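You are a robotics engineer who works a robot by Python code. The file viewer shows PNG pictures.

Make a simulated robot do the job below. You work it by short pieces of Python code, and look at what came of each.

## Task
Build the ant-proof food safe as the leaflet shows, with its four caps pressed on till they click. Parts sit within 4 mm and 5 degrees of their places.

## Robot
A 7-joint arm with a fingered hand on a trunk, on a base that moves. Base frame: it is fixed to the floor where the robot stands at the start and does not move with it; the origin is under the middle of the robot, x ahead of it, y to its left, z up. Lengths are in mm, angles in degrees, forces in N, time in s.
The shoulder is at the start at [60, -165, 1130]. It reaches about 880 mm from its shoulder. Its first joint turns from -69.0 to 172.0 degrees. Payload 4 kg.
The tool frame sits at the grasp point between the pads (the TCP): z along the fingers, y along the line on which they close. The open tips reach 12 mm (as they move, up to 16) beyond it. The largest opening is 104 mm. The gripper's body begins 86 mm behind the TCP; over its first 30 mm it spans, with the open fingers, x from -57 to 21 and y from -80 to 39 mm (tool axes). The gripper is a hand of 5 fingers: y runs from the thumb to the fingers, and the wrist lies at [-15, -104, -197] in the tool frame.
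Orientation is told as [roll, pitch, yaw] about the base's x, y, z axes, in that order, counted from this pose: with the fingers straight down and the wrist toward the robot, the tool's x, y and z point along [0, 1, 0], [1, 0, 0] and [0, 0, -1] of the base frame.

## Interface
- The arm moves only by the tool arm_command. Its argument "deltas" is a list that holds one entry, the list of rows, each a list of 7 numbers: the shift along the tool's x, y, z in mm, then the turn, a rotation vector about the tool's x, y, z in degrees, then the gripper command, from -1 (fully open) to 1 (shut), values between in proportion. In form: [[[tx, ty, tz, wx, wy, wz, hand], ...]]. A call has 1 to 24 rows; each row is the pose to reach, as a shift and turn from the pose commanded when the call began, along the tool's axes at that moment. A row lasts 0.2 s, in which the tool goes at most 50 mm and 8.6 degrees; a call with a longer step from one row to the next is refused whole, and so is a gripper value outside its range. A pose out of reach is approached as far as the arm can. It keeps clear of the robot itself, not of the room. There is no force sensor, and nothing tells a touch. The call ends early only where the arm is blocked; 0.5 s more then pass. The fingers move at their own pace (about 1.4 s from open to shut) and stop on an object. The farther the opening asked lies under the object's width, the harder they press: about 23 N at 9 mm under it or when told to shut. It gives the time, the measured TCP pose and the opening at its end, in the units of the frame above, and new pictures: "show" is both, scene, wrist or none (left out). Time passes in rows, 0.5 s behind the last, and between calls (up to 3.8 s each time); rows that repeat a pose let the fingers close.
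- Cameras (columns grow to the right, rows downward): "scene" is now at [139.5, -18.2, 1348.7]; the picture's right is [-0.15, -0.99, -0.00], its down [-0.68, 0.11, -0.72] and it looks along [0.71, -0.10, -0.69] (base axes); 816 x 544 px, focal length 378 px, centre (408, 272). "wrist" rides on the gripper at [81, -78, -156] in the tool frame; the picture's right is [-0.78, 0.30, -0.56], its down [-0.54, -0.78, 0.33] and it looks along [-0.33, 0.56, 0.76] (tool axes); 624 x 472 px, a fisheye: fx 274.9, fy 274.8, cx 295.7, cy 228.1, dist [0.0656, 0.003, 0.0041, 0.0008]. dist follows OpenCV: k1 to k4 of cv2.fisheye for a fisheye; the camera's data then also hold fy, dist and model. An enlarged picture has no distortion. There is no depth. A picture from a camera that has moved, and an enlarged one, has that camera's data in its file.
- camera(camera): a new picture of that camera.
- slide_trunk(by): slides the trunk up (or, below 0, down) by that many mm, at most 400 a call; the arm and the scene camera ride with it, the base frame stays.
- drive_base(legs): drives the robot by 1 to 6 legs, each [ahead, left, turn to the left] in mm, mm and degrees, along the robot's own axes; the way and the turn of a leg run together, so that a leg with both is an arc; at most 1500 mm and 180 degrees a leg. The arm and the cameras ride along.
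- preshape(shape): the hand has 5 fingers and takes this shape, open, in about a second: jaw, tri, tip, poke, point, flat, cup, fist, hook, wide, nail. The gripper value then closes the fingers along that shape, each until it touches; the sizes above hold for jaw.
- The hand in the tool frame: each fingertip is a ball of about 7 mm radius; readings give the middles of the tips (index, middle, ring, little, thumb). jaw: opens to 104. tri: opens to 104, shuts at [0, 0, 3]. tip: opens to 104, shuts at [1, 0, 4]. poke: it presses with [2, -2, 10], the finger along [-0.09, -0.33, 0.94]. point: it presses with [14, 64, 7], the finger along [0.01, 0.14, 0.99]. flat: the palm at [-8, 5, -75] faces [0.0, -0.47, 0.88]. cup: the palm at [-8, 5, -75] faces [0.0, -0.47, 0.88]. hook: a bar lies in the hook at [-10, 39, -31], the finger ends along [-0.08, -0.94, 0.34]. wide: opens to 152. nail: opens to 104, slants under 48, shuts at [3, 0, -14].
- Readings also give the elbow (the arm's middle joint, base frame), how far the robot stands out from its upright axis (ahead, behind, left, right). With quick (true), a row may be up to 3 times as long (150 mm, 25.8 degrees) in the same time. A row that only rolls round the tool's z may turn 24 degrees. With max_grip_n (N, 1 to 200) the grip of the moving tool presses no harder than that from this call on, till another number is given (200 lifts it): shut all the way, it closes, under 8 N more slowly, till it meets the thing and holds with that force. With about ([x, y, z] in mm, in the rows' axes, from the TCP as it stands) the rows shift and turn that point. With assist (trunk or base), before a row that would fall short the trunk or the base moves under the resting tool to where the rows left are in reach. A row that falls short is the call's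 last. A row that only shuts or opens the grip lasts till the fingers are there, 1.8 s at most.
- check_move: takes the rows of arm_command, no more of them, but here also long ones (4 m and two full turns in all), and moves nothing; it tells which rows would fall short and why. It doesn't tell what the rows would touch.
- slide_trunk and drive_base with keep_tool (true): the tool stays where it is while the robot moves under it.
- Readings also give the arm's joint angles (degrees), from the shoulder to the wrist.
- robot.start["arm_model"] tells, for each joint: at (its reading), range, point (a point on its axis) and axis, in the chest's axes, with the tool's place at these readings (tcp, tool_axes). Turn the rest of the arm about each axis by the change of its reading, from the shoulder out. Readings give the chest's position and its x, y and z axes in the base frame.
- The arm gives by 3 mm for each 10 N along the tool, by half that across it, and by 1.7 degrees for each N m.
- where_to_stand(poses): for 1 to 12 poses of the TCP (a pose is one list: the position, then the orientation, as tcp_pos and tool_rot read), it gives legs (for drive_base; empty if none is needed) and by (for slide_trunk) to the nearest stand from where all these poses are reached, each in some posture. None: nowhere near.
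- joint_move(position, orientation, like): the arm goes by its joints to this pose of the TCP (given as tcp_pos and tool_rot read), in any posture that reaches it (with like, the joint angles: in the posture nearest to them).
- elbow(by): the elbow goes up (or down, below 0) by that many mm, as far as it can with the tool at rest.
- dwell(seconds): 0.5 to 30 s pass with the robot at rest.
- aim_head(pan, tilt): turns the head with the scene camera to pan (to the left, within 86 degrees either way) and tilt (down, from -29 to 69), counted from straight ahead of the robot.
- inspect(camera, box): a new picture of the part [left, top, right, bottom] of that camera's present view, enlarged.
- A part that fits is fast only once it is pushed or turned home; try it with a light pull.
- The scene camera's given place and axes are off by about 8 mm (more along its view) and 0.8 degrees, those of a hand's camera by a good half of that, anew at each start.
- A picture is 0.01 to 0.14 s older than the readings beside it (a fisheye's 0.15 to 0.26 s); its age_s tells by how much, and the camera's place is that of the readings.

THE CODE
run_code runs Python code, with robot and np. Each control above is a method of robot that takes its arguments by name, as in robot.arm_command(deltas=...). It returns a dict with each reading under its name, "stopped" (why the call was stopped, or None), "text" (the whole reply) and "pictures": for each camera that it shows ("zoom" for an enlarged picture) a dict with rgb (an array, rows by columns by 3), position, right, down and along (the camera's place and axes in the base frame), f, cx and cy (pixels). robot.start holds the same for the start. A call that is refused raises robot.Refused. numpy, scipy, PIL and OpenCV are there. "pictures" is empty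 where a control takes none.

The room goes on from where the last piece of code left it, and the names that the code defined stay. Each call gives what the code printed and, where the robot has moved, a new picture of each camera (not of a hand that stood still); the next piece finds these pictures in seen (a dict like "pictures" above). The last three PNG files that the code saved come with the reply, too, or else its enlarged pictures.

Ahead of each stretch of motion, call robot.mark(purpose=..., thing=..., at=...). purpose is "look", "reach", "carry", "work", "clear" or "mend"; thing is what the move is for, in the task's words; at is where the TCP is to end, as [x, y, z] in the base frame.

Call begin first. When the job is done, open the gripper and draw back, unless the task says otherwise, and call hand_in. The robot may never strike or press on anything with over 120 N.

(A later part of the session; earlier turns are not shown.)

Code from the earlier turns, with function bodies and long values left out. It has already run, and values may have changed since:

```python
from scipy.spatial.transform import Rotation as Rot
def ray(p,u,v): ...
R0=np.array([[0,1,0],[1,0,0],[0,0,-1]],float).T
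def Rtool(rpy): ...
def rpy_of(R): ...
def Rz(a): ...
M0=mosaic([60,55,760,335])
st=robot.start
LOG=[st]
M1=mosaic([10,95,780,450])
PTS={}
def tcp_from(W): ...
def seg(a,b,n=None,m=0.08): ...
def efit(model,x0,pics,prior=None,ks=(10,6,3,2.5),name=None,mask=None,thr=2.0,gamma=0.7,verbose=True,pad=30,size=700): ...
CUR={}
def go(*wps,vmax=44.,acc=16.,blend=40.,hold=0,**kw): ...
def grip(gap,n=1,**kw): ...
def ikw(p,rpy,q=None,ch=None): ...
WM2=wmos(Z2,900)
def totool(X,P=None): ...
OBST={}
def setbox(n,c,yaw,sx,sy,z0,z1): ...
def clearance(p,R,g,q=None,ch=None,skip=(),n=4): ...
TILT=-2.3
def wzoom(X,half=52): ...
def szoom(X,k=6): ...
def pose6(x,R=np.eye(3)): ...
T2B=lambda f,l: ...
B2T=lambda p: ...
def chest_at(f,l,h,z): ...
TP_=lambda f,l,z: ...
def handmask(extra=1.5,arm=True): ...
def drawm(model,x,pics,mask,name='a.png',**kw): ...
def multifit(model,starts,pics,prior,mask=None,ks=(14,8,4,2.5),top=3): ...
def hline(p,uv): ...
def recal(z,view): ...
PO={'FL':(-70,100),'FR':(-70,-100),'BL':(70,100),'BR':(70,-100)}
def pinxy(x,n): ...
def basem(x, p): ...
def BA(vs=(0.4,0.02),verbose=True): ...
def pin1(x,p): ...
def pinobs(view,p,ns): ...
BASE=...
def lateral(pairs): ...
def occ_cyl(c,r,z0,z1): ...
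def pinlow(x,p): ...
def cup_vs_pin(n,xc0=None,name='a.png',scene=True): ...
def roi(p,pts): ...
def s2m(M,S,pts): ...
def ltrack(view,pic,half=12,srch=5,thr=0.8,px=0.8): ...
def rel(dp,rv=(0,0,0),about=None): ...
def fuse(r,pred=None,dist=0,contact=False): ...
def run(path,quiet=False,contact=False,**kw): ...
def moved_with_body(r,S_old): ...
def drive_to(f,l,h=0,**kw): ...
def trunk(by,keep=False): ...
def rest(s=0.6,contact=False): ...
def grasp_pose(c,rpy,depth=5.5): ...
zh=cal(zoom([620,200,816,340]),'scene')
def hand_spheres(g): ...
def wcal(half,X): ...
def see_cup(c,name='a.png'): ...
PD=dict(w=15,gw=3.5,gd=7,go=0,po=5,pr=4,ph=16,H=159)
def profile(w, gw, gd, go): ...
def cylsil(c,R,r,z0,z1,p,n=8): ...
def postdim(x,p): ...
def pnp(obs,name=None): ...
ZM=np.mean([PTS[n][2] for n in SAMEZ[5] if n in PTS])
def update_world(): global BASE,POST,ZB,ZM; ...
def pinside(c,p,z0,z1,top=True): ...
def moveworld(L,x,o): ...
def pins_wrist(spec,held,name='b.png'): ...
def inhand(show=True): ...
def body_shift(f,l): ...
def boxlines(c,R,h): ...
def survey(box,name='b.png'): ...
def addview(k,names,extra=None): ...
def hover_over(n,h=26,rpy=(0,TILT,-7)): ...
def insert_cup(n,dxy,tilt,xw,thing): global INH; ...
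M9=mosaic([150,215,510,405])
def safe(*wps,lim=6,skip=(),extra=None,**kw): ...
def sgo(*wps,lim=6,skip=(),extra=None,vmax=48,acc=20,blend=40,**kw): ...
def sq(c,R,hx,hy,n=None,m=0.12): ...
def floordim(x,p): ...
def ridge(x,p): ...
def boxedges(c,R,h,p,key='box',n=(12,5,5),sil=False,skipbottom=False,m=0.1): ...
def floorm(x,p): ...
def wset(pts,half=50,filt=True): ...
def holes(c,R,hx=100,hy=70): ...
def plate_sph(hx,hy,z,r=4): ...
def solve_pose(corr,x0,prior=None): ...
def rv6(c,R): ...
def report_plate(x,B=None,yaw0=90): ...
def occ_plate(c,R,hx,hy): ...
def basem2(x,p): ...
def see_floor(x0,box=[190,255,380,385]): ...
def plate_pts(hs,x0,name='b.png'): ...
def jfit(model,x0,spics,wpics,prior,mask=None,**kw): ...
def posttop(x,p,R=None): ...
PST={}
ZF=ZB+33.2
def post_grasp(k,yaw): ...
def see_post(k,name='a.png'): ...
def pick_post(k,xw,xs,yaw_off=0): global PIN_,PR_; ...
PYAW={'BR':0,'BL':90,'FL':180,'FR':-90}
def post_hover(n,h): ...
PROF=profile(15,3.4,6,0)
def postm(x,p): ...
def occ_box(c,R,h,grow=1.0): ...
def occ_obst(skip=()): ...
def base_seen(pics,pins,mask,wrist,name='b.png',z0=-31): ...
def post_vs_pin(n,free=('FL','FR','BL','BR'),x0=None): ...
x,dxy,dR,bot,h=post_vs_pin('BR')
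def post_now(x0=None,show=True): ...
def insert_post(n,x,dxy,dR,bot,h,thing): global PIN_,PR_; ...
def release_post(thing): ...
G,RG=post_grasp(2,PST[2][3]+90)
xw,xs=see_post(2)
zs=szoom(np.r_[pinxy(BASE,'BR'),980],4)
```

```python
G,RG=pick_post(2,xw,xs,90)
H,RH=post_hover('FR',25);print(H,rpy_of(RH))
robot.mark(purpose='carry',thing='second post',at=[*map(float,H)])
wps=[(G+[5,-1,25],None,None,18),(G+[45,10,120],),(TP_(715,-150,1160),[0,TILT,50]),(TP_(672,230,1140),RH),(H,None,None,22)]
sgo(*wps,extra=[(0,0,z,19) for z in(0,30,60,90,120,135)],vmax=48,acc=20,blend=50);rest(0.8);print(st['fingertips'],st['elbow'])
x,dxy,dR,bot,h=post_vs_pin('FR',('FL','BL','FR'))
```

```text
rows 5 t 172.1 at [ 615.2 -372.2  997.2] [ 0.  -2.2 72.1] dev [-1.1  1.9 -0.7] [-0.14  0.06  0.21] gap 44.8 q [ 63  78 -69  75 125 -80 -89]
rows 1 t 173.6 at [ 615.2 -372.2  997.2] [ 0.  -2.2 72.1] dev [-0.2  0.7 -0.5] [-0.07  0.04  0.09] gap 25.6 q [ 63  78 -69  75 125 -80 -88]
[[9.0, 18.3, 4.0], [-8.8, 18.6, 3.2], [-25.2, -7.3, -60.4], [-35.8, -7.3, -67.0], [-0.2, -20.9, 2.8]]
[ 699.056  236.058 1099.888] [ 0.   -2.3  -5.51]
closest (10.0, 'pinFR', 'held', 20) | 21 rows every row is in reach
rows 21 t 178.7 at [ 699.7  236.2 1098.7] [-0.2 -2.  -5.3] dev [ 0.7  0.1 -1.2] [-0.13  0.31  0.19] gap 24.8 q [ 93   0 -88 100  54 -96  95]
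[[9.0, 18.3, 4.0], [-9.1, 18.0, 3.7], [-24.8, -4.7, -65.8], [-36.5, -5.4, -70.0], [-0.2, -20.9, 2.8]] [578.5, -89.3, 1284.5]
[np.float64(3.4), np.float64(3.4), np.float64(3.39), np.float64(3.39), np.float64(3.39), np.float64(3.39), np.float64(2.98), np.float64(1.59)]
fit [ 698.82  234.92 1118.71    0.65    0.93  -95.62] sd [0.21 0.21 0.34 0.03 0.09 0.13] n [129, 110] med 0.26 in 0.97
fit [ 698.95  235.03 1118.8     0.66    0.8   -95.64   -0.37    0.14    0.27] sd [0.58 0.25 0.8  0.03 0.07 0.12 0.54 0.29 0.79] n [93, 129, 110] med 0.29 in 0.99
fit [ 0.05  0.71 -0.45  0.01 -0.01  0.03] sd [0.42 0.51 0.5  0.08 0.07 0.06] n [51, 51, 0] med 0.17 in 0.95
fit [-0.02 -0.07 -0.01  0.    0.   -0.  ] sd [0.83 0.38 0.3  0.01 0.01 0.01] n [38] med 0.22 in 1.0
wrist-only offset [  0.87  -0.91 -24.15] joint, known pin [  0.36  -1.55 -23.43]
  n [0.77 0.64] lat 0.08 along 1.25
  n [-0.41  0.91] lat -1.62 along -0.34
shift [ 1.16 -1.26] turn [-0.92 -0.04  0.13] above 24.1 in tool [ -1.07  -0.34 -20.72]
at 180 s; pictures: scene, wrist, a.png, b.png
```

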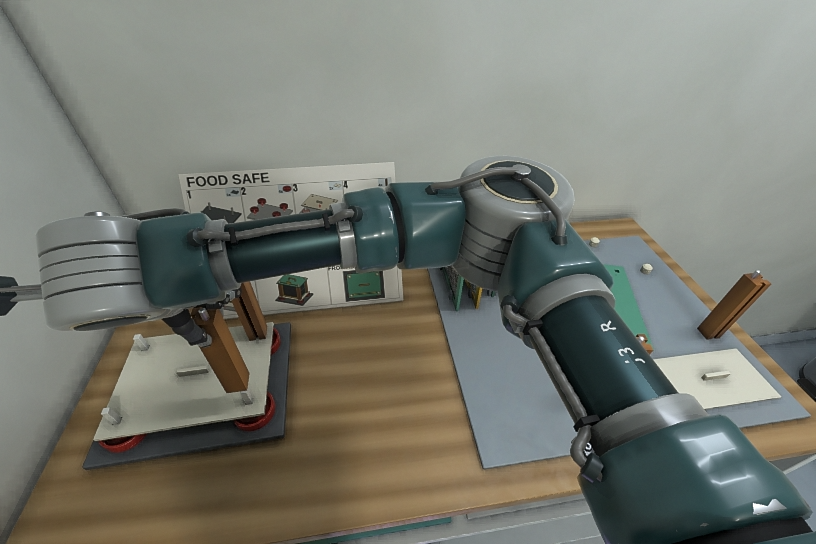

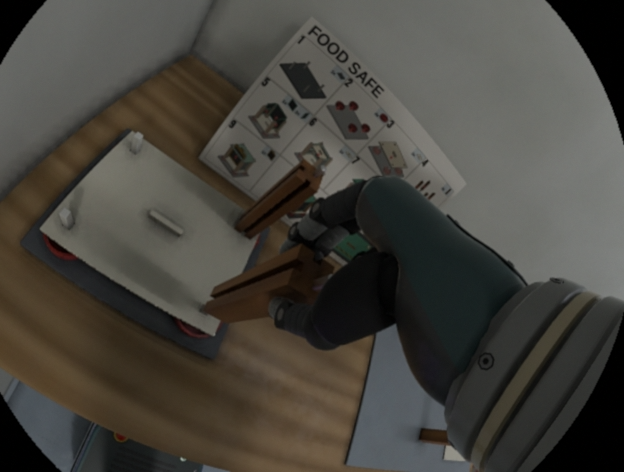

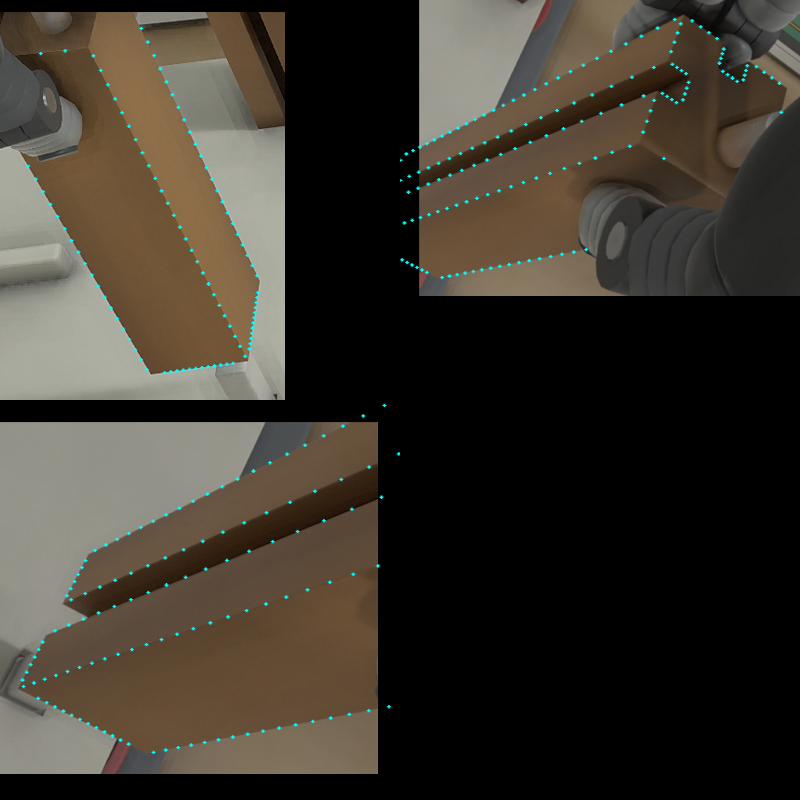

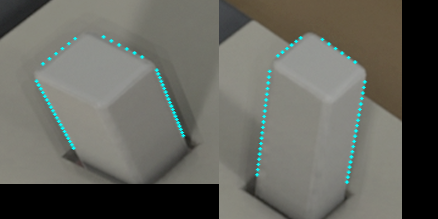

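```python
insert_post('FR',x,np.array([1.0,-1.2]),dR,bot,h,'second post')
release_post('second post')
G,RG=post_grasp(4,PST[4][3]-90);print(clearance(G,RG,46,skip=['post4'],n=2))
robot.mark(purpose='reach',thing='third post',at=[*map(float,G)])
sgo((CUR['p']+[0,0,75],None,None,25),(TP_(680,150,1125),),(G+[0,0,115]+body_shift(188,-10),RG,48),lim=2,blend=30)
drive_to(188,-6)
sgo((G+[0,0,52],RG,48),vmax=26,acc=14,hold=2)
xw,xs=see_post(4)
```

```text
rows 7 t 181.3 at [ 700.6  237.1 1067.2] [-1.1 -2.1 -5.2] dev [ 1.6 -1.   0.1] [ 0.28 -0.21 -0.14] gap 24.8 q [ 90   0 -91 100  51 -95  96]
[np.float64(3.31), np.float64(3.3), np.float64(3.3), np.float64(3.3), np.float64(3.3), np.float64(3.3)]
fit [ 701.63  234.87 1088.03   -0.18    0.63  -95.68] sd [0.22 0.22 0.34 0.03 0.1  0.13] n [127, 109] med 0.28 in 0.99
in tool [ -1.2    0.11 -20.49] was [ -1.07  -0.34 -20.72] bottom [700.3 235.7 928.6] lean [ 0.49 -0.31]
rows 5 t 182.7 at [ 700.6  237.1 1037.1] [-1.1 -2.1 -5.2] dev [0.9 0.3 1.5] [ 0.4  -0.3  -0.13] gap 24.8 q [ 88   0 -94  99  49 -93  98]
[np.float64(3.22), np.float64(3.22), np.float64(3.21), np.float64(3.21), np.float64(3.21), np.float64(3.1)]
fit [ 701.38  236.81 1058.7    -0.11    0.78  -95.58] sd [0.22 0.22 0.33 0.03 0.1  0.13] n [125, 110] med 0.26 in 0.99
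in tool [ -1.23   0.25 -20.6 ] was [ -1.07  -0.34 -20.72] bottom [699.9 238.1 899.3] lean [ 0.53 -0.45]
floor 899.8912832239057
[(208.1, 'post1', 'h[84, -84, -164]'), (365.9, 'wallB', 'h[-9, 56, -33]')]
closest (6.6, 'SpostFR', 'h[0, -31, 3]', 0) | 22 rows every row is in reach
rows 22 t 189.8 at [ 649.3 -534.1 1109.7] [-0.  -2.4 -7.9] dev [-2.8 -0.7 -2.7] [-0.02 -0.05 -0.3 ] gap 47.3 q [ 82  86 -74  74  95 -59 -13]
t 191.9 base [184.5  -7.1] 0.1 tcp [ 633.8 -669.4 1109.6] [ 709.7 -588.3] [ 0.04 -2.34 -7.83] gap 47.3 None
closest (9.7, 'post4', 'h[0, -31, 3]', 4) | 5 rows every row is in reach
rows 7 t 193.3 at [ 635.3 -672.1 1049.4] [-0.  -2.3 -7.8] dev [-0.1 -0.6  0.1] [-0.05  0.02 -0.24] gap 47.3 q [ 75  86 -77  74  99 -50 -15]
[np.float64(4.19), np.float64(4.19), np.float64(4.19), np.float64(4.19), np.float64(4.19)]
fit [ 635.17 -671.41 1018.76   82.54] sd [0.18 0.23 0.46 0.26] n [83] med 0.27 in 1.0
fit [ 635.99 -672.26 1017.81   82.5 ] sd [0.14 0.21 0.1  0.73] n [79] med 0.24 in 0.99
known [ 635.52 -671.85 1017.81   82.38]
at 193 s; pictures: scene, wrist, a.png
```

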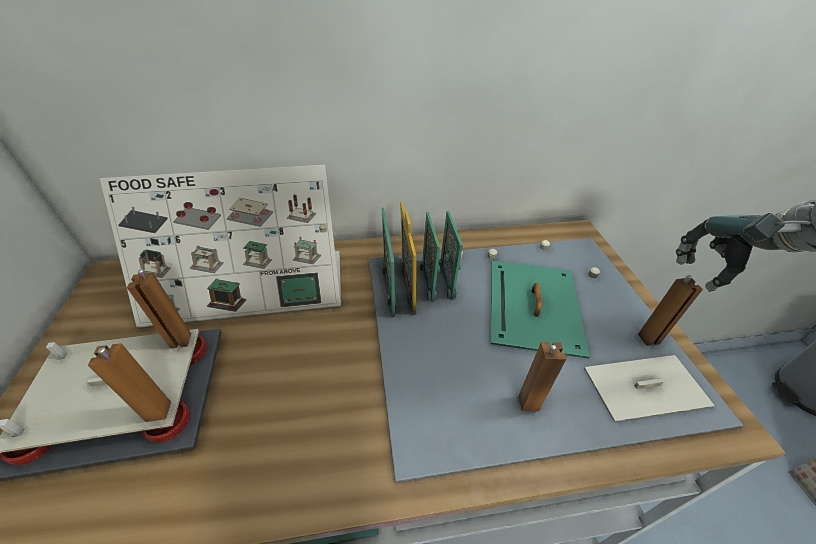

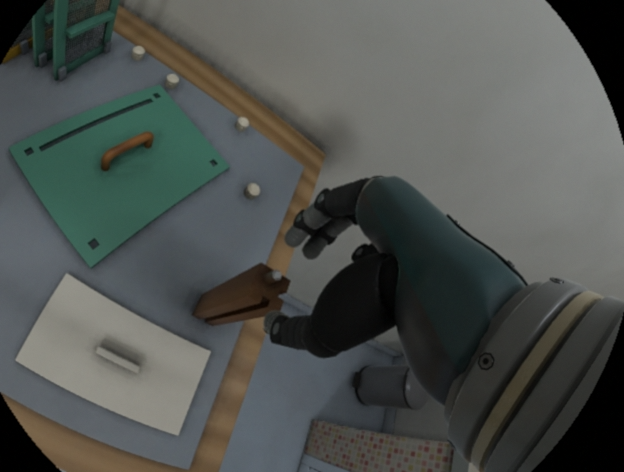

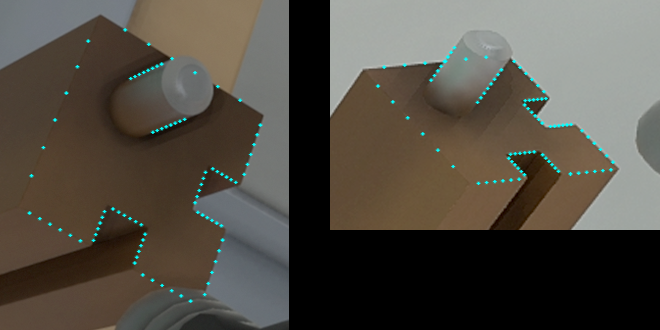

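```python
RC=np.mean([PTS['rh%d'%i] for i in(1,2,3,4)],0);SC=np.mean([PTS['sh%d'%i] for i in(1,2,3,4)],0)
ZROOF=[wcal(45,RC+[0,0,15]),szoom(RC+[0,0,15])];ZSH=[wcal(45,SC+[0,0,7]),szoom(SC+[0,0,7])]
G,RG=pick_post(4,xw,xs,-90)
H,RH=post_hover('BL',25);print(H,rpy_of(RH))
robot.mark(purpose='carry',thing='third post',at=[*map(float,H)])
PS=[(0,0,z,19) for z in(0,30,60,90,120,135)]
sgo((G+[0,0,30],None,None,20),(TP_(730,-480,1215),),(np.r_[H[:2]+T2B(-5,-30),1238]+body_shift(188,315),RH),extra=PS,blend=60)
drive_to(190,309)
sgo((H+[0,0,50],RH),(H,None,None,22),extra=PS,hold=4,blend=30);print(st['fingertips'],st['elbow'])
x,dxy,dR,bot,h=post_vs_pin('BL',('FL','BL'))
```

```text
rows 5 t 194.6 at [ 635.1 -671.7  997.9] [ 0.1 -2.3 -7.4] dev [-0.7  0.3  0.3] [ 0.13 -0.02  0.1 ] gap 43.8 q [ 70  85 -80  72 104 -42 -19]
rows 1 t 196.3 at [ 635.1 -671.7  997.9] [ 0.1 -2.3 -7.4] dev [-0.3  0.1  0.2] [ 0.01 -0.03  0.05] gap 21.3 q [ 70  85 -80  72 104 -42 -19]
[[9.0, 17.0, 4.0], [-9.4, 15.8, 4.0], [-25.5, -6.6, -61.1], [-36.4, -7.8, -67.5], [-0.8, -18.7, 2.5]]
[ 857.614  421.691 1099.888] [ 0.   -2.3  -5.51]
closest (78.7, 'door', 'held', 13) | 22 rows every row is in reach
rows 22 t 201.8 at [ 806.9   73.9 1236.3] [-0.1 -2.5 -5.6] dev [ 0.1  1.  -1.7] [-0.17 -0.18 -0.12] gap 21.1 q [104  -2 -80  70  63 -91  68]
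t 204.2 base [190.1 306.1] 0.1 tcp [ 850.5  380.6 1236.2] [798.5 480.1] [-0.16 -2.47 -5.85] gap 21.2 None
closest (10.0, 'pinBL', 'held', 6) | 7 rows every row is in reach
rows 11 t 207.2 at [ 857.2  422.8 1099.9] [-0.1 -2.4 -5.5] dev [-0.5  1.6 -0. ] [-0.16 -0.1  -0.01] gap 21.2 q [ 94  -6 -90  70  56 -81  77]
[[8.2, 16.4, 3.2], [-9.4, 15.8, 4.0], [-24.6, -3.6, -65.8], [-36.9, -6.8, -70.8], [-0.8, -18.7, 2.5]] [607.8, 127.6, 1284.6]
[np.float64(3.58), np.float64(3.57), np.float64(3.56), np.float64(3.04), np.float64(2.58), np.float64(1.91), np.float64(1.4), np.float64(1.3)]
fit [ 853.65  423.55 1120.33   -1.13   -0.55   83.57] sd [0.18 0.21 0.35 0.08 0.04 0.14] n [98, 110] med 0.29 in 0.97
fit [ 853.1   424.78 1121.07   -1.31   -0.53   83.01    0.17   -0.75   -0.06] sd [0.66 0.23 0.63 0.06 0.04 0.13 0.64 0.27 0.65] n [177, 101, 108] med 0.29 in 0.97
fit [ 0.08 -1.17  0.15 -0.01 -0.    0.  ] sd [0.55 0.58 1.44 0.08 0.08 0.08] n [52, 0] med 0.03 in 1.0
fit [ 0.13 -0.05  0.    0.   -0.   -0.  ] sd [0.63 0.24 0.3  0.01 0.01 0.01] n [46] med 0.24 in 0.98
wrist-only offset [  1.36  -1.98 -25.49] joint, known pin [  1.43  -1.51 -25.72]
  n [0.77 0.64] lat -0.21 along 2.39
  n [-0.33  0.95] lat -1.98 along 0.97
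shift [ 1.13 -1.71] turn [0.56 1.17 1.48] above 25.5 in tool [  0.83  -3.2  -21.29]
at 207 s; pictures: scene, wrist, a.png, b.png
```

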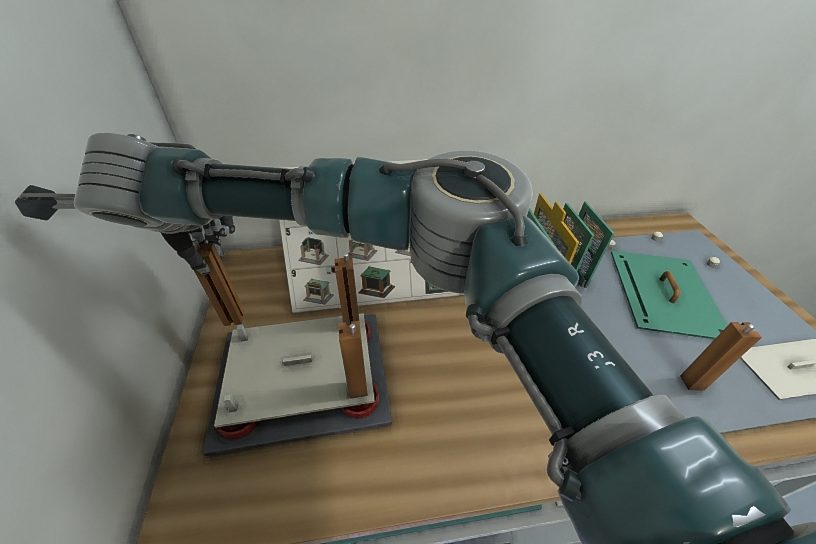

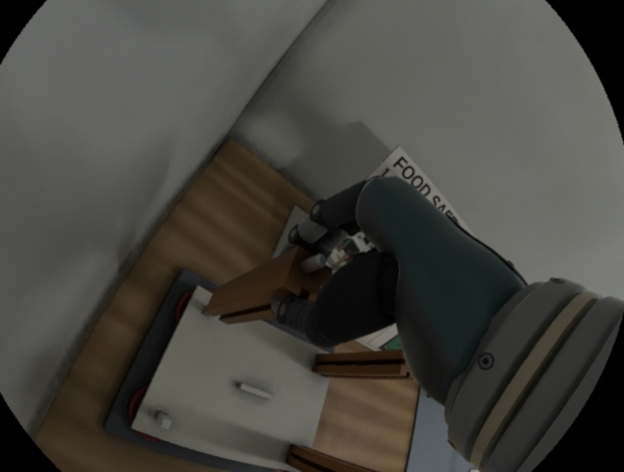

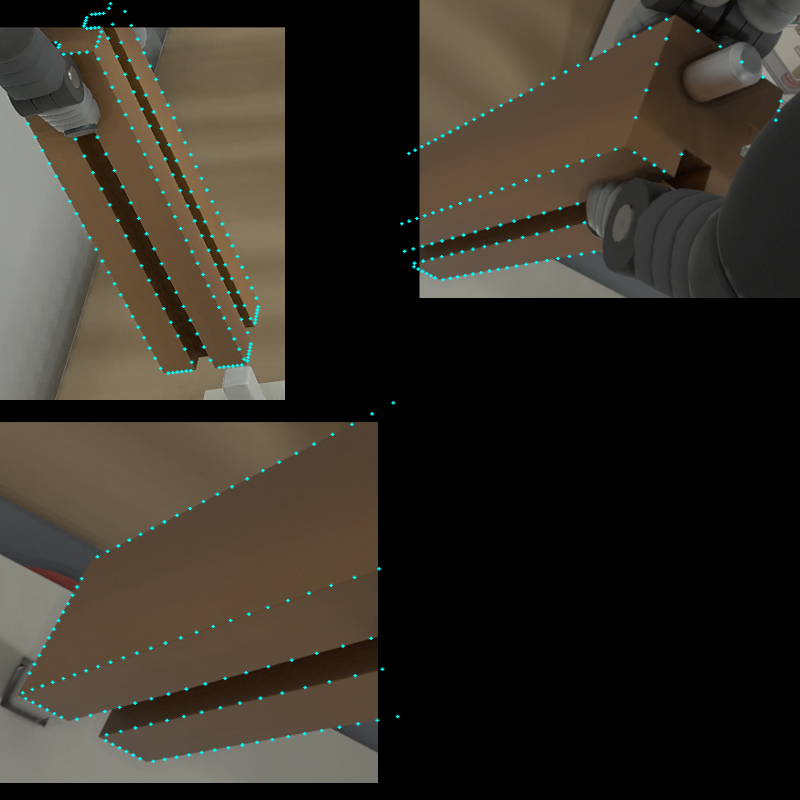

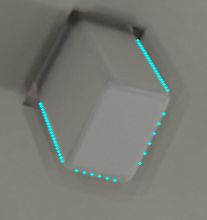

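```python
insert_post('BL',x,np.array([1.25,-1.75]),dR*[1,1,0.8],bot,h,'third post')
release_post('third post')
G,RG=post_grasp(1,PST[1][3]-180)
robot.mark(purpose='reach',thing='fourth post',at=[*map(float,G)])
sgo((CUR['p']+[0,0,85],None,None,25),(TP_(740,300,1135),),(G+[0,0,125],RG,48),(G+[0,0,52],None,None,26),lim=2,blend=30,hold=1)
xw,xs=see_post(1)
```

```text
rows 7 t 209.1 at [ 861.3  419.7 1067.3] [ 0.3 -1.2 -4.3] dev [1.7 0.  1.1] [-0.25 -0.17 -0.08] gap 21.2 q [ 91  -6 -91  69  54 -78  76]
[np.float64(3.44), np.float64(3.44), np.float64(3.44), np.float64(3.44), np.float64(3.43), np.float64(3.17)]
fit [ 860.02  420.86 1088.88    0.19   -0.24   83.82] sd [0.17 0.2  0.34 0.08 0.03 0.13] n [110, 108] med 0.24 in 0.97
in tool [  0.66  -2.72 -20.47] was [  0.83  -3.2  -21.29] bottom [860.1 421.6 929.5] lean [-0.04 -0.28]
rows 5 t 210.2 at [ 861.3  419.7 1037.2] [ 0.3 -1.2 -4.3] dev [0.8 0.1 2.3] [-0.14 -0.13 -0.16] gap 21.1 q [ 88  -6 -93  69  52 -76  78]
[np.float64(3.42), np.float64(3.41), np.float64(3.41), np.float64(3.41), np.float64(3.41), np.float64(3.08)]
fit [ 859.16  420.63 1060.19    0.49   -0.27   83.55] sd [0.18 0.21 0.36 0.09 0.03 0.15] n [107, 109] med 0.31 in 0.94
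in tool [  0.68  -2.65 -20.51] was [  0.83  -3.2  -21.29] bottom [858.8 422.  900.8] lean [ 0.12 -0.5 ]
floor 899.8912832239057
closest (4.2, 'SpostBL', 'h[0, -31, 3]', 0) | 26 rows every row is in reach
rows 27 t 218.8 at [ 575.  -364.  1048.5] [  0.2  -2.1 -17.1] dev [ 1.2  0.9 -1.4] [0.27 0.18 0.14] gap 48.5 q [ 82 103 -88  90  94 -46  -4]
[np.float64(4.54), np.float64(2.65), np.float64(2.3), np.float64(2.23), np.float64(2.17)]
fit [ 573.8  -362.36 1016.72  163.04] sd [0.19 0.34 0.58 0.27] n [83] med 0.62 in 0.94
fit [ 574.44 -365.12 1018.31  163.08] sd [0.1  0.18 0.1  0.47] n [84] med 0.24 in 0.99
known [ 573.97 -364.85 1018.31  162.75]
at 219 s; pictures: scene, wrist, a.png
```

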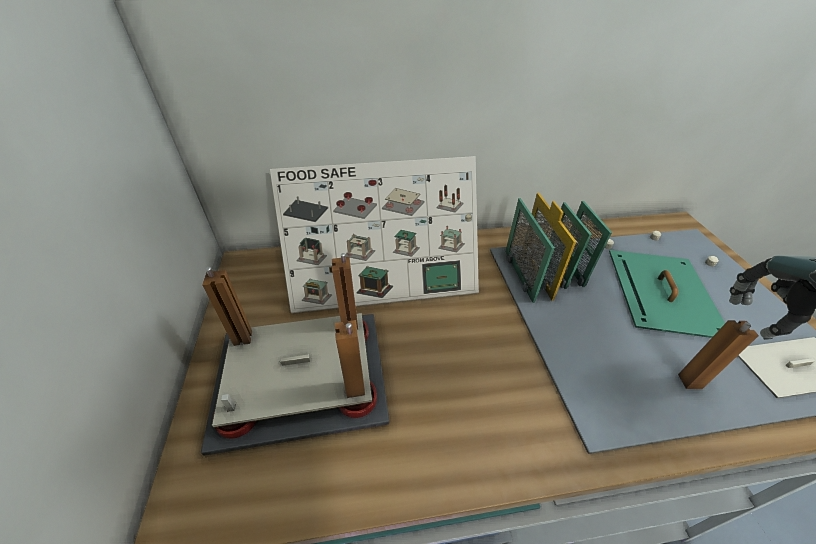

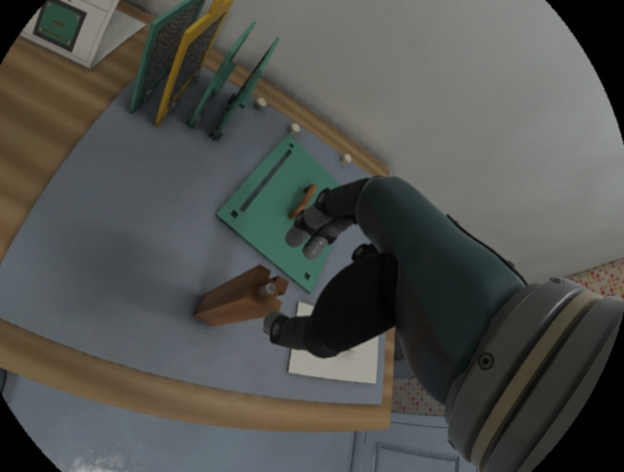

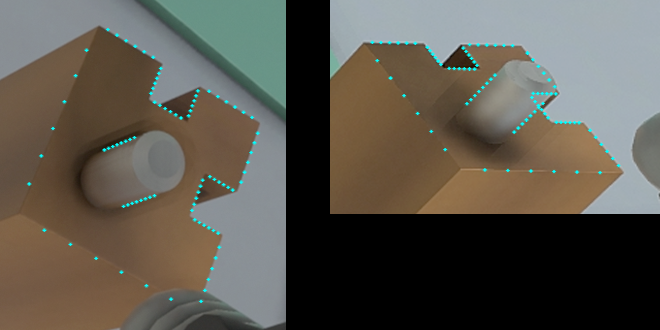

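```python
G,RG=pick_post(1,xw,xs,-180)
H,RH=post_hover('FL',25);print(H,rpy_of(RH))
robot.mark(purpose='carry',thing='fourth post',at=[*map(float,H)])
sgo((G+[0,0,30],None,None,20),(TP_(680,-130,1170),),(TP_(725,250,1242),RH),(TP_(690,470,1242),),(H+[0,0,50],),(H,None,None,22),extra=PS,blend=50)
rest(0.8);print(st['fingertips'],st['elbow'])
x,dxy,dR,bot,h=post_vs_pin('FL',('FL',))
```

```text
rows 5 t 220.1 at [ 574.1 -364.3  997.7] [ -0.2  -2.4 -16.9] dev [ 0.3 -1.2  1.3] [-0.31 -0.04 -0.01] gap 45.1 q [ 79 102 -93  89  95 -36  -4]
rows 1 t 221.4 at [ 574.1 -364.3  997.7] [ -0.2  -2.4 -16.9] dev [ 0.2 -0.7  1. ] [-0.13 -0.06 -0.03] gap 27.1 q [ 79 102 -93  89  95 -36  -4]
[[9.0, 21.0, 3.6], [-9.1, 20.9, 3.7], [-24.3, -6.7, -57.5], [-35.9, -8.1, -63.2], [-0.3, -20.6, 1.9]]
[ 718.261  435.134 1099.888] [-0.   -2.3  -5.51]
closest (10.0, 'pinFL', 'held', 25) | 26 rows every row is in reach
rows 26 t 228.3 at [ 719.7  434.3 1101.4] [-0.  -2.6 -5.7] dev [ 1.5 -0.8  1.6] [-0.05 -0.35 -0.19] gap 24.4 q [100  -3 -94  98  60 -91 101]
[[8.6, 18.6, 4.3], [-8.7, 19.9, 2.9], [-25.1, -4.0, -64.9], [-37.5, -4.9, -69.6], [-0.3, -20.6, 1.9]] [600.3, 111.7, 1325.1]
[np.float64(3.19), np.float64(3.19), np.float64(3.19), np.float64(3.19), np.float64(3.19), np.float64(3.19), np.float64(3.19), np.float64(2.26)]
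fit [ 720.43  433.58 1120.77   -0.73   -0.24  175.19] sd [0.23 0.24 0.33 0.11 0.1  0.12] n [94, 78] med 0.24 in 0.99
fit [ 720.03  433.99 1120.92   -0.89   -0.09  175.17    0.07   -0.05    0.3 ] sd [0.56 0.27 0.8  0.08 0.06 0.11 0.54 0.31 0.79] n [139, 93, 78] med 0.26 in 0.97
fit [ 0.88  0.58  0.    0.01 -0.01  0.  ] sd [0.83 0.95 2.   0.08 0.08 0.08] n [20] med 0.23 in 1.0
fit [ 0.14 -0.09 -0.    0.   -0.   -0.  ] sd [0.45 0.24 0.3  0.01 0.01 0.01] n [44] med 0.2 in 1.0
wrist-only offset [ -2.38   1.71 -25.84] joint, known pin [ -3.24   1.03 -25.54]
  n [0.76 0.65] lat -0.71 along -2.84
  n [-0.46  0.89] lat 2.27 along -2.33
shift [-2.15  1.44] turn [-0.03  0.58 -0.69] above 25.8 in tool [ -0.19   0.94 -19.65]
at 229 s; pictures: scene, wrist, a.png, b.png
```

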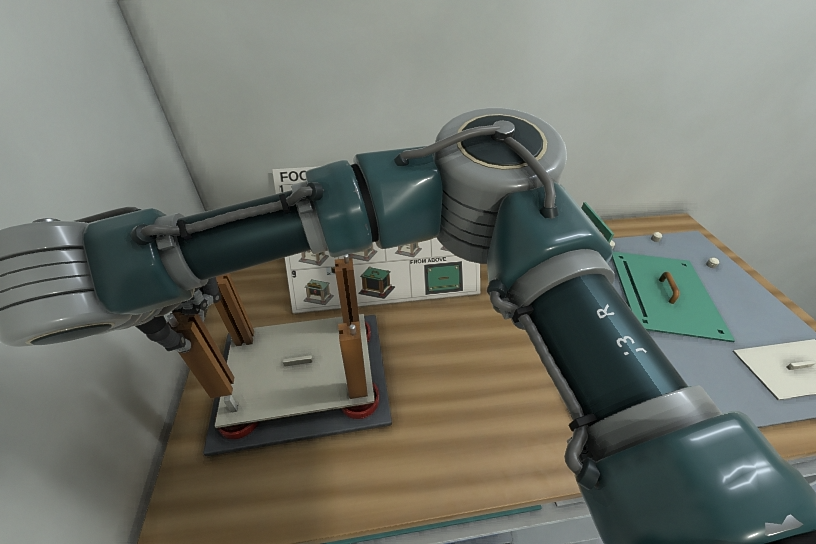

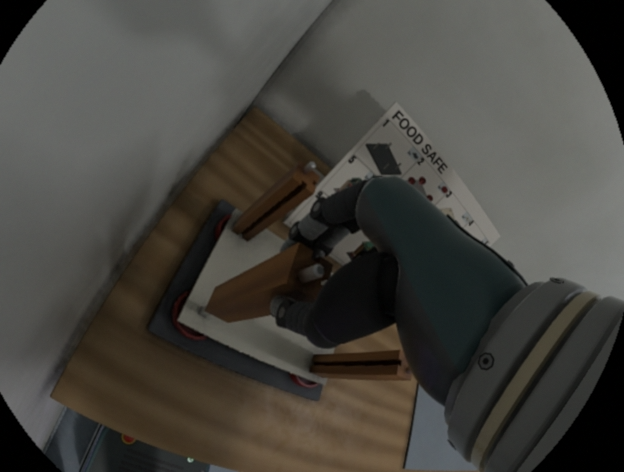

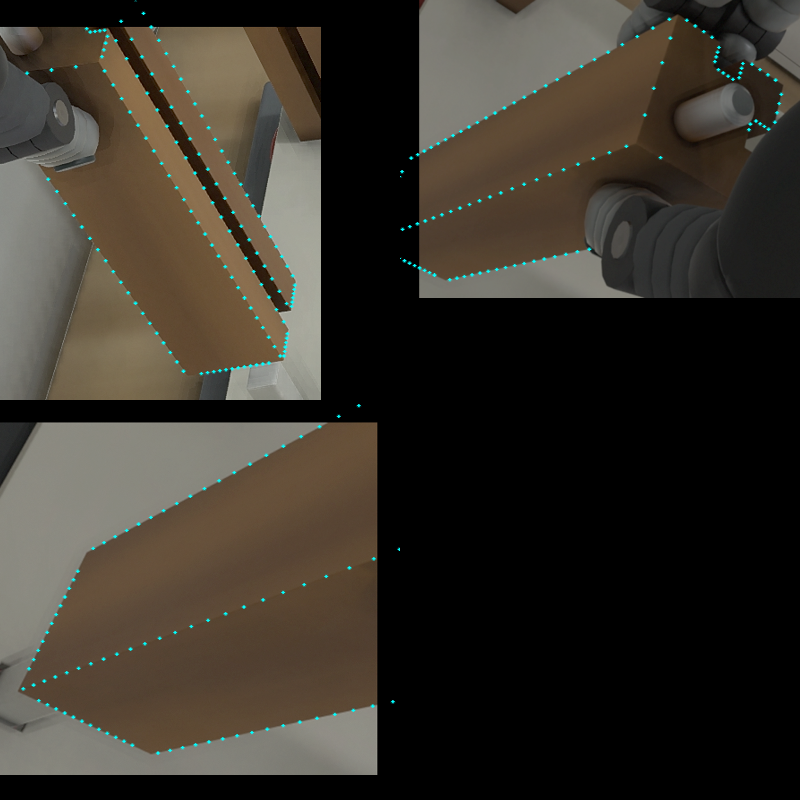

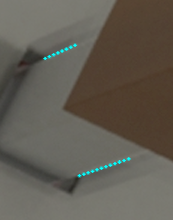

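```python
insert_post('FL',x,np.array([-2.2,1.45]),dR,bot,h,'fourth post')
def pandim(x,p,key='pan'):
    # x,y of centre, top z, yaw, half length, half thickness, frame
    H_=x[2]-ZM;return boxedges(np.r_[x[:2],x[2]-H_/2],Rz(x[3]),np.array([x[4],x[5],H_/2]),p,key=key,n=(24,3,24),skipbottom=True,m=0.04)
PANS={}
views=[(M0,'s0'),(M1,'s1'),(M9,'s9'),(WM2,'w2')]
for n,h_,hl in(('back',158,89.5),('door',169,88),('side1',158,59.5),('side2',158,59.5)):
    c,R,hh=OBST[n];others=[occ_box(OBST[k][0],OBST[k][1],OBST[k][2],1.5) for k in('back','door','side1','side2','tab') if k!=n]
    mk=lambda x,p,X,i:np.all([o(x,p,X,i) for o in others],0)
    PANS[n]=efit(pandim,[c[0],c[1],ZM+h_,np.degrees(np.arctan2(R[1,0],R[0,0])),hl,2.3],[recal(*v) for v in views],prior=[3,3,3,2,2,1],ks=(6,4,2.5),mask=mk,name='b.png' if n=='side2' else None,size=420)
print(ZM)
```

```text
rows 7 t 230.8 at [ 719.3  435.7 1068.7] [-0.1 -2.  -6.3] dev [0.2 1.2 0.3] [0.08 0.09 0.28] gap 24.5 q [ 95  -4 -95  98  56 -92 102]
[np.float64(3.15), np.float64(3.14), np.float64(3.14), np.float64(3.14), np.float64(3.14), np.float64(2.8)]
fit [ 720.32  437.08 1088.31    0.33    0.6   173.93] sd [0.22 0.24 0.33 0.11 0.1  0.12] n [95, 78] med 0.22 in 0.99
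in tool [  0.2    1.16 -19.17] was [ -0.19   0.94 -19.65] bottom [719.7 436.  928.9] lean [0.24 0.38]
rows 5 t 232.0 at [ 719.3  435.7 1038.6] [-0.1 -2.  -6.3] dev [-1.  -0.4  1.2] [ 0.18 -0.09  0.23] gap 24.8 q [ 90  -4 -95  97  50 -93 101]
[np.float64(3.16), np.float64(3.16), np.float64(3.16), np.float64(3.16), np.float64(3.04), np.float64(2.83)]
fit [ 719.08  435.54 1059.06   -0.22    0.22  173.88] sd [0.23 0.24 0.34 0.12 0.1  0.14] n [90, 76] med 0.25 in 0.99
in tool [  0.18   1.08 -19.34] was [ -0.19   0.94 -19.65] bottom [719.5 435.1 899.7] lean [-0.14  0.16]
floor 899.8912832239057
fit [ 915.97 -193.2  1017.14   -6.93   89.97    2.7 ] sd [0.22 0.04 0.12 0.03 0.21 0.03] n [126, 126, 104, 126] med 0.44 in 0.92
fit [ 909.41 -235.45 1028.71   -6.11   88.89    2.52] sd [0.46 0.1  0.26 0.06 0.45 0.08] n [56, 47, 44, 41] med 1.3 in 0.57
fit [ 904.52 -286.34 1017.26   -7.03   59.64    2.6 ] sd [0.22 0.07 0.13 0.07 0.2  0.05] n [89, 87, 77, 82] med 0.5 in 0.81
fit [ 899.31 -331.04 1017.25   -7.03   59.52    2.58] sd [0.22 0.08 0.12 0.08 0.21 0.05] n [84, 81, 79, 96] med 0.5 in 0.81
859.615201323965
at 232 s; pictures: scene, wrist, a.png, b.png
```

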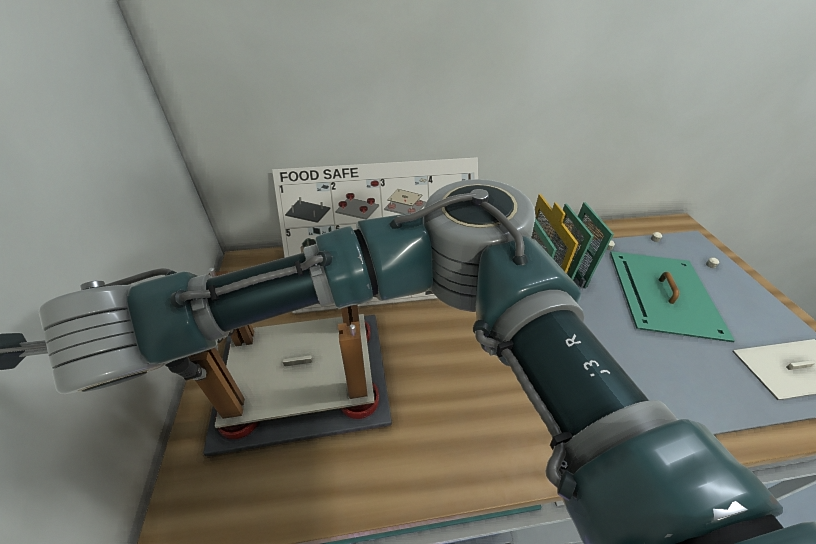

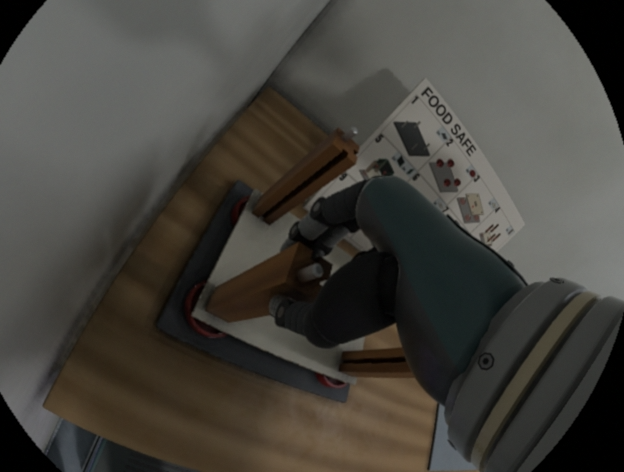

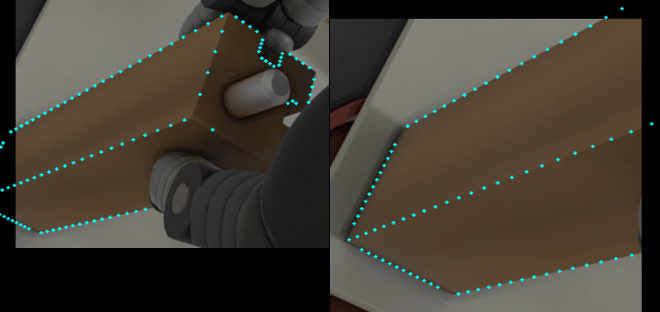

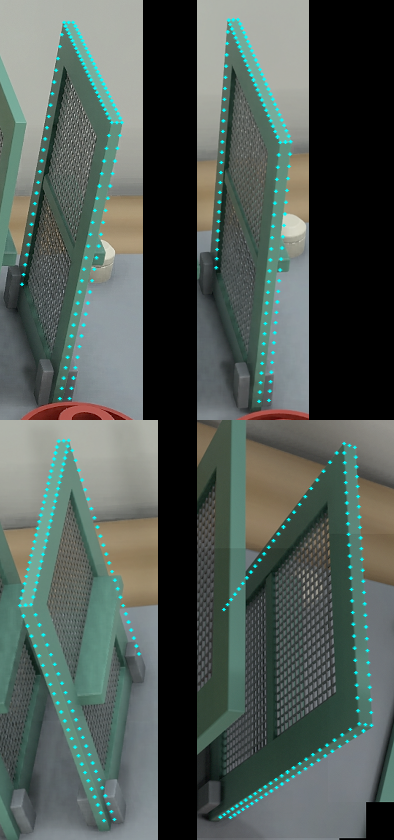

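```python
for uv in((300,516),(345,505),(385,503),(420,470),(452,452),(492,432),(530,392),(562,342),(425,365),(345,435)):print(inplane_:=None or '',end='') if False else None
Ph=None
for l in LOG:
    if abs(l['time']-37.5)<0.05:Ph=(np.array([545.9,-497.2,1080.5]),Rtool([5.07,-7.21,36.74]))
def inpl(p,u,v,val,P):
    o,d_=ray(p,u,v);o=totool(o,P);d_=d_@P[1];return o+d_*(val-o[0])/d_[0]
print([inpl(zh,u,v,0,Ph)[1:].round(0).tolist() for u,v in((300,490),(378,470),(435,435),(485,375),(530,320))])
print('thumb widths',[round(w*np.linalg.norm(Ph[0]-zh['position'])/zh['f']*0.8,1) for w in(50,70,62,112)],zh['f'])
PDIM={'back':(90,157.6),'door':(88.8,169.2),'side1':(59.6,157.6),'side2':(59.6,157.6)}
def panm(n):
    hl,H_=PDIM[n]
    def model(x,p):
        c,R=pose6(x);return boxedges(c-R[:,2]*H_/2,R,np.array([hl,2.55,H_/2]),p,key=n,n=(24,3,24),skipbottom=not p.get('bottom'),m=0.04)
    return model
PAN={}
for n in PDIM:
    others=[occ_box(OBST[k][0],OBST[k][1],OBST[k][2],3) for k in('back','door','side1','side2','tab') if k!=n]
    mk=lambda x,p,X,i:np.all([o(x,p,X,i) for o in others],0)&(X[:,2]>ZM+24)
    q=PANS[n];PAN[n]=multifit(panm(n),[[*q[:3],a,0,q[3]] for a in(-2,0,2)],[recal(*v) for v in views],[3,3,1,3,.05,2],mk,ks=(8,5,2.5))
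    c,R=pose6(PAN[n]);hl,H_=PDIM[n];OBST[n]=(c-R[:,2]*H_/2,R,np.array([hl,2.55,H_/2]));print(n,B2T(c),B2T(c-R[:,2]*H_))
c,R=pose6(PAN['door'])
def tabm(x,p):return boxedges(c+R@[x[0],0,x[1]/2],R,np.array([x[2],2.4,x[1]/2]),p,key='tab',n=(12,3,8),skipbottom=True,m=0.2)
xt=efit(tabm,[0,21,24],[recal(*v) for v in views[:3]],ks=(12,6,3),name='a.png',size=250);OBST['tab']=(c+R@[0,0,xt[1]/2],R,np.array([xt[2]+.5,2.55,xt[1]/2+.5]))
```

```text
[[-23.0, 3.0], [-35.0, -19.0], [-39.0, -40.0], [-35.0, -67.0], [-32.0, -89.0]]
thumb widths [np.float64(17.3), np.float64(24.2), np.float64(21.4), np.float64(38.7)] 1468.5
[np.float64(4.8), np.float64(3.66), np.float64(3.56)]
fit [ 915.83 -193.25 1017.25   -0.02    0.01   -6.95] sd [0.12 0.04 0.13 0.05 0.04 0.03] n [117, 87, 97, 117] med 0.49 in 0.89
back [932.427 -81.715] [932.405 -81.768]
[np.float64(4.93), np.float64(3.69), np.float64(3.31)]
fit [ 909.72 -234.14 1028.22   -1.21    0.02   -6.95] sd [0.14 0.06 0.16 0.05 0.04 0.04] n [92, 87, 88, 92] med 0.71 in 0.88
door [ 931.27  -123.038] [ 931.433 -126.601]
[np.float64(4.93), np.float64(4.93), np.float64(3.68)]
fit [ 904.26 -286.32 1017.27    1.52   -0.01   -6.88] sd [0.12 0.05 0.12 0.05 0.05 0.05] n [117, 117, 108, 117] med 0.28 in 0.99
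side1 [ 932.131 -175.492] [ 931.916 -171.327]
[np.float64(4.78), np.float64(4.78), np.float64(3.62)]
fit [ 898.88 -330.98 1017.24    1.52   -0.03   -6.89] sd [0.12 0.06 0.11 0.06 0.05 0.05] n [116, 117, 114, 109] med 0.41 in 0.98
side2 [ 932.156 -220.481] [ 931.975 -216.295]
fit [-0.44 21.71 22.38] sd [0.25 0.16 0.24] n [54, 54, 53] med 0.62 in 0.87
at 232 s; pictures: a.png
```

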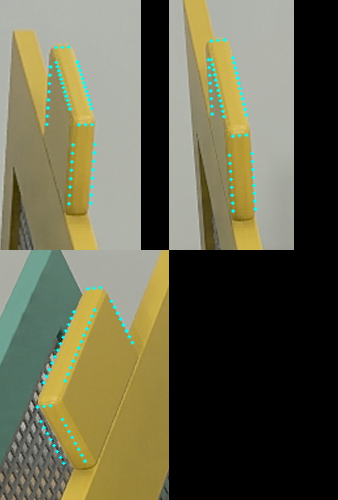

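```python
def hand_spheres(g):
    h=g/2;S=[];k=16-h
    for x,ed,ep in((9,0,0),(-9,7,11)):
        yd=h+16+ed;yp=38.5+ep-k*0.55
        S+=[(x,h+6,4,7),(x,yd,-7,7.5),(x,(yd+yp)/2,-20,8),(x,yp,-34,8),(x,(yp+33)/2,-54,9),(x+2,31,-72-ep*0.6,13)]
    S+=[(-27,25,-30,9),(-27,5,-38,8),(-40,17,-38,9),(-40,0,-45,8),(-28,28,-68,12),(-45,18,-72,13),(-25,-7,-56,7),(-36,-8,-61,7)]
    S+=[(0,-h-7,3,8),(0,-35+k*0.75,-19,10.5),(0,-39+k*0.5,-41,11.5),(0,-35+k*0.2,-67,19)]
    for x in(3,-18,-39):
        S+=[(x,15,-88,18),(x,-10,-98,18),(x,-35,-104,18),(x,-60,-112,19)]
    S+=[(-15,-62,-140,43),(-15,-80,-165,42),(-15,-104,-197,58),(84,-84,-164,22),(55,-84,-166,11),(35,-84,-166,11)]
    S+=[(0,-37+k*0.62,-30,10.5),(0,-37+k*0.35,-53,15)]
    return np.array(S,float)
def Rg(yaw,pitch,roll):return Rz(yaw)@Rot.from_euler('x',roll,degrees=True).as_matrix()@Rot.from_euler('y',pitch,degrees=True).as_matrix()@R0
def pan_grasp(n,side,pitch,roll,depth,off=0,along=0):
    c,R=pose6(PAN[n]);Rh=R@Rg(90*side,pitch,roll);return c+R@[along,off,-depth]-Rh@[0,0,3.2],Rh
for n,side,pitch,roll,depth,off,stand in(('back',1,10,-12,14,3,(222,0)),('back',1,13,-12,14,3,(222,0)),('side2',1,-7,-12,16,0,(222,-100)),('side1',1,-12,-12,14,-2,(222,-50)),('side1',-1,0,6,14,0,(222,50)),('side1',-1,4,6,14,-2,(222,0)),('side2',-1,-3,6,14,0,(222,0)),('side2',-1,-3,6,14,0,(222,80))):
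    G,Rh=pan_grasp(n,side,pitch,roll,depth,off);sk=[n]+(['side2'] if n=='side1' else [])
    def cl(g):
        S=hand_spheres(g);Cn=G+S[:,:3]@Rh.T;out=[]
        for k,(c,Rb,h) in OBST.items():
            if k not in sk:D=np.linalg.norm(np.maximum(np.abs((Cn-c)@Rb)-h,0),axis=1)-S[:,3];out.append((round(D.min(),1),k,S[D.argmin(),:3].round().tolist()))
        return min(out)
    q=ikw(G,Rh,[85,30,-80,40,100,-70,-80] if side>0 else [95,20,-110,40,70,-95,120],chest_at(*stand,0,1259))
    print(n,side,pitch,cl(14),cl(3),q[0].round(0),round(q[1],1))
```

```text
back 1 10 (np.float64(3.6), 'tab', [0.0, -34.0, -41.0]) (np.float64(6.2), 'tab', [0.0, -32.0, -41.0]) [ 78.  20. -69.  47.  91. -73. -71.] 0.0
back 1 13 (np.float64(6.3), 'tab', [0.0, -34.0, -41.0]) (np.float64(8.9), 'tab', [0.0, -32.0, -41.0]) [ 79.  19. -71.  47.  89. -74. -69.] 0.0
side2 1 -7 (np.float64(6.4), 'side1', [-9.0, 30.0, -7.0]) (np.float64(10.4), 'side1', [-9.0, 33.0, -20.0]) [ 72.  23. -51.  37.  99. -79. -90.] 0.0
side1 1 -12 (np.float64(9.4), 'tab', [-9.0, 45.0, -34.0]) (np.float64(12.3), 'tab', [-9.0, 42.0, -34.0]) [ 71.  22. -46.  32. 101. -82. -95.] 0.0
side1 -1 0 (np.float64(5.1), 'tab', [0.0, -34.0, -53.0]) (np.float64(6.8), 'tab', [0.0, -32.0, -53.0]) [ 88.  20. -99.  48.  62. -95. 121.] 0.0
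side1 -1 4 (np.float64(10.4), 'tab', [0.0, -34.0, -41.0]) (np.float64(13.1), 'tab', [0.0, -32.0, -53.0]) [  89.   16. -100.   48.   67.  -94.  124.] 0.0
side2 -1 -3 (np.float64(4.7), 'side1', [0.0, -28.0, -19.0]) (np.float64(8.4), 'side1', [0.0, -24.0, -19.0]) [  88.   18. -100.   47.   60.  -96.  122.] 0.0
side2 -1 -3 (np.float64(4.7), 'side1', [0.0, -28.0, -19.0]) (np.float64(8.4), 'side1', [0.0, -24.0, -19.0]) [ 86.  26. -96.  48.  55. -93. 116.] 0.0
at 232 s; pictures: none, as the robot has not moved
```

```python
release_post('fourth post')
G,RG=pan_grasp('back',1,11,-12,14,2)
robot.mark(purpose='reach',thing='back panel',at=[*map(float,G)])
sgo((CUR['p']+[0,0,85],None,None,25),(TP_(730,440,1135),[0,0,15],36),(G+T2B(-25,0).tolist().__add__([0])+[0,0,135]+body_shift(220,0),RG,16),lim=2,blend=30)
drive_to(219,5)
sgo((G+[0,0,70],RG),(G+[0,0,36],),vmax=26,acc=14,hold=3,lim=3)
def top_model(n):
    hl,H_=PDIM[n]
    def model(x,p):
        c,R=pose6(x);return boxedges(c-R[:,2]*H_/2,R,np.array([hl,2.55,H_/2]),p,key=n,n=(40,3,30),skipbottom=True,m=0.03)
    return model
def see_panel(n):
    c,R=pose6(PAN[n]);hl,H_=PDIM[n];hm=handmask(1);others=[occ_box(*OBST[k],2) for k in('back','door','side1','side2','tab') if k!=n and k in OBST]
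    mk=lambda x,p,X,i:np.all([o(x,p,X,i) for o in others+[hm]],0)&(X[:,2]>ZM+24)
    zw=wset([c+R[:,0]*a*hl*0.6-[0,0,15] for a in(-1,1)],64)+wset([c+R[:,0]*-hl-[0,0,80]],60)
    xw=multifit(top_model(n),[PAN[n]+[*d_,0,0,0] for d_ in([0,0,0],[0,1.5,0],[0,-1.5,0],[1.5,0,0],[-1.5,0,0])],zw,[3,3,1.5,1,.1,.3],mk,ks=(14,7,4,2.5));drawm(top_model(n),xw,zw[:2],mk,size=330)
    zs=szoom(c-[0,0,50],4);xs=efit(top_model(n),PAN[n],[zs],prior=[1,3,.5,1,.1,.3],mask=mk,ks=(6,4,2.5));print('known',PAN[n].round(2));return xw,xs
xw,xs=see_panel('back')
```

```text
closest (7.0, 'SpostFL', 'h[0, -31, 3]', 0) | 17 rows every row is in reach
rows 17 t 237.9 at [ 898.   121.1 1138.5] [-12.2  10.8  80.8] dev [ 0.1  0.7 -2.9] [0.01 0.04 0.06] gap 13.7 q [ 92  25 -76  57  99 -80 -60]
t 240.8 base [222.5   6.6] 0.1 tcp [ 890.9 -183.1 1138.8] [906.4 -74.6] [-12.22  10.74  81.  ] gap 13.8 None
closest (11.1, 'tab', 'h[0, -30, -19]', 5) | 6 rows every row is in reach
rows 9 t 243.3 at [ 914.7 -190.6 1042.7] [-12.1  10.8  81. ] dev [-1.4  0.1  0.7] [0.05 0.08 0.31] gap 13.8 q [ 84  22 -75  50  96 -74 -68]
[np.float64(3.15), np.float64(3.15), np.float64(3.14), np.float64(3.14), np.float64(3.14)]
fit [ 915.14 -193.7  1020.65    0.2     0.06   -6.84] sd [0.18 0.25 1.05 0.14 0.09 0.08] n [93, 29, 66] med 0.5 in 0.91
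fit [ 915.66 -193.23 1017.23    0.12   -0.     -6.85] sd [0.64 0.17 0.45 0.13 0.1  0.08] n [156] med 0.17 in 0.97
known [ 915.83 -193.25 1017.25   -0.02    0.01   -6.95]
at 243 s; pictures: scene, wrist, a.png
```

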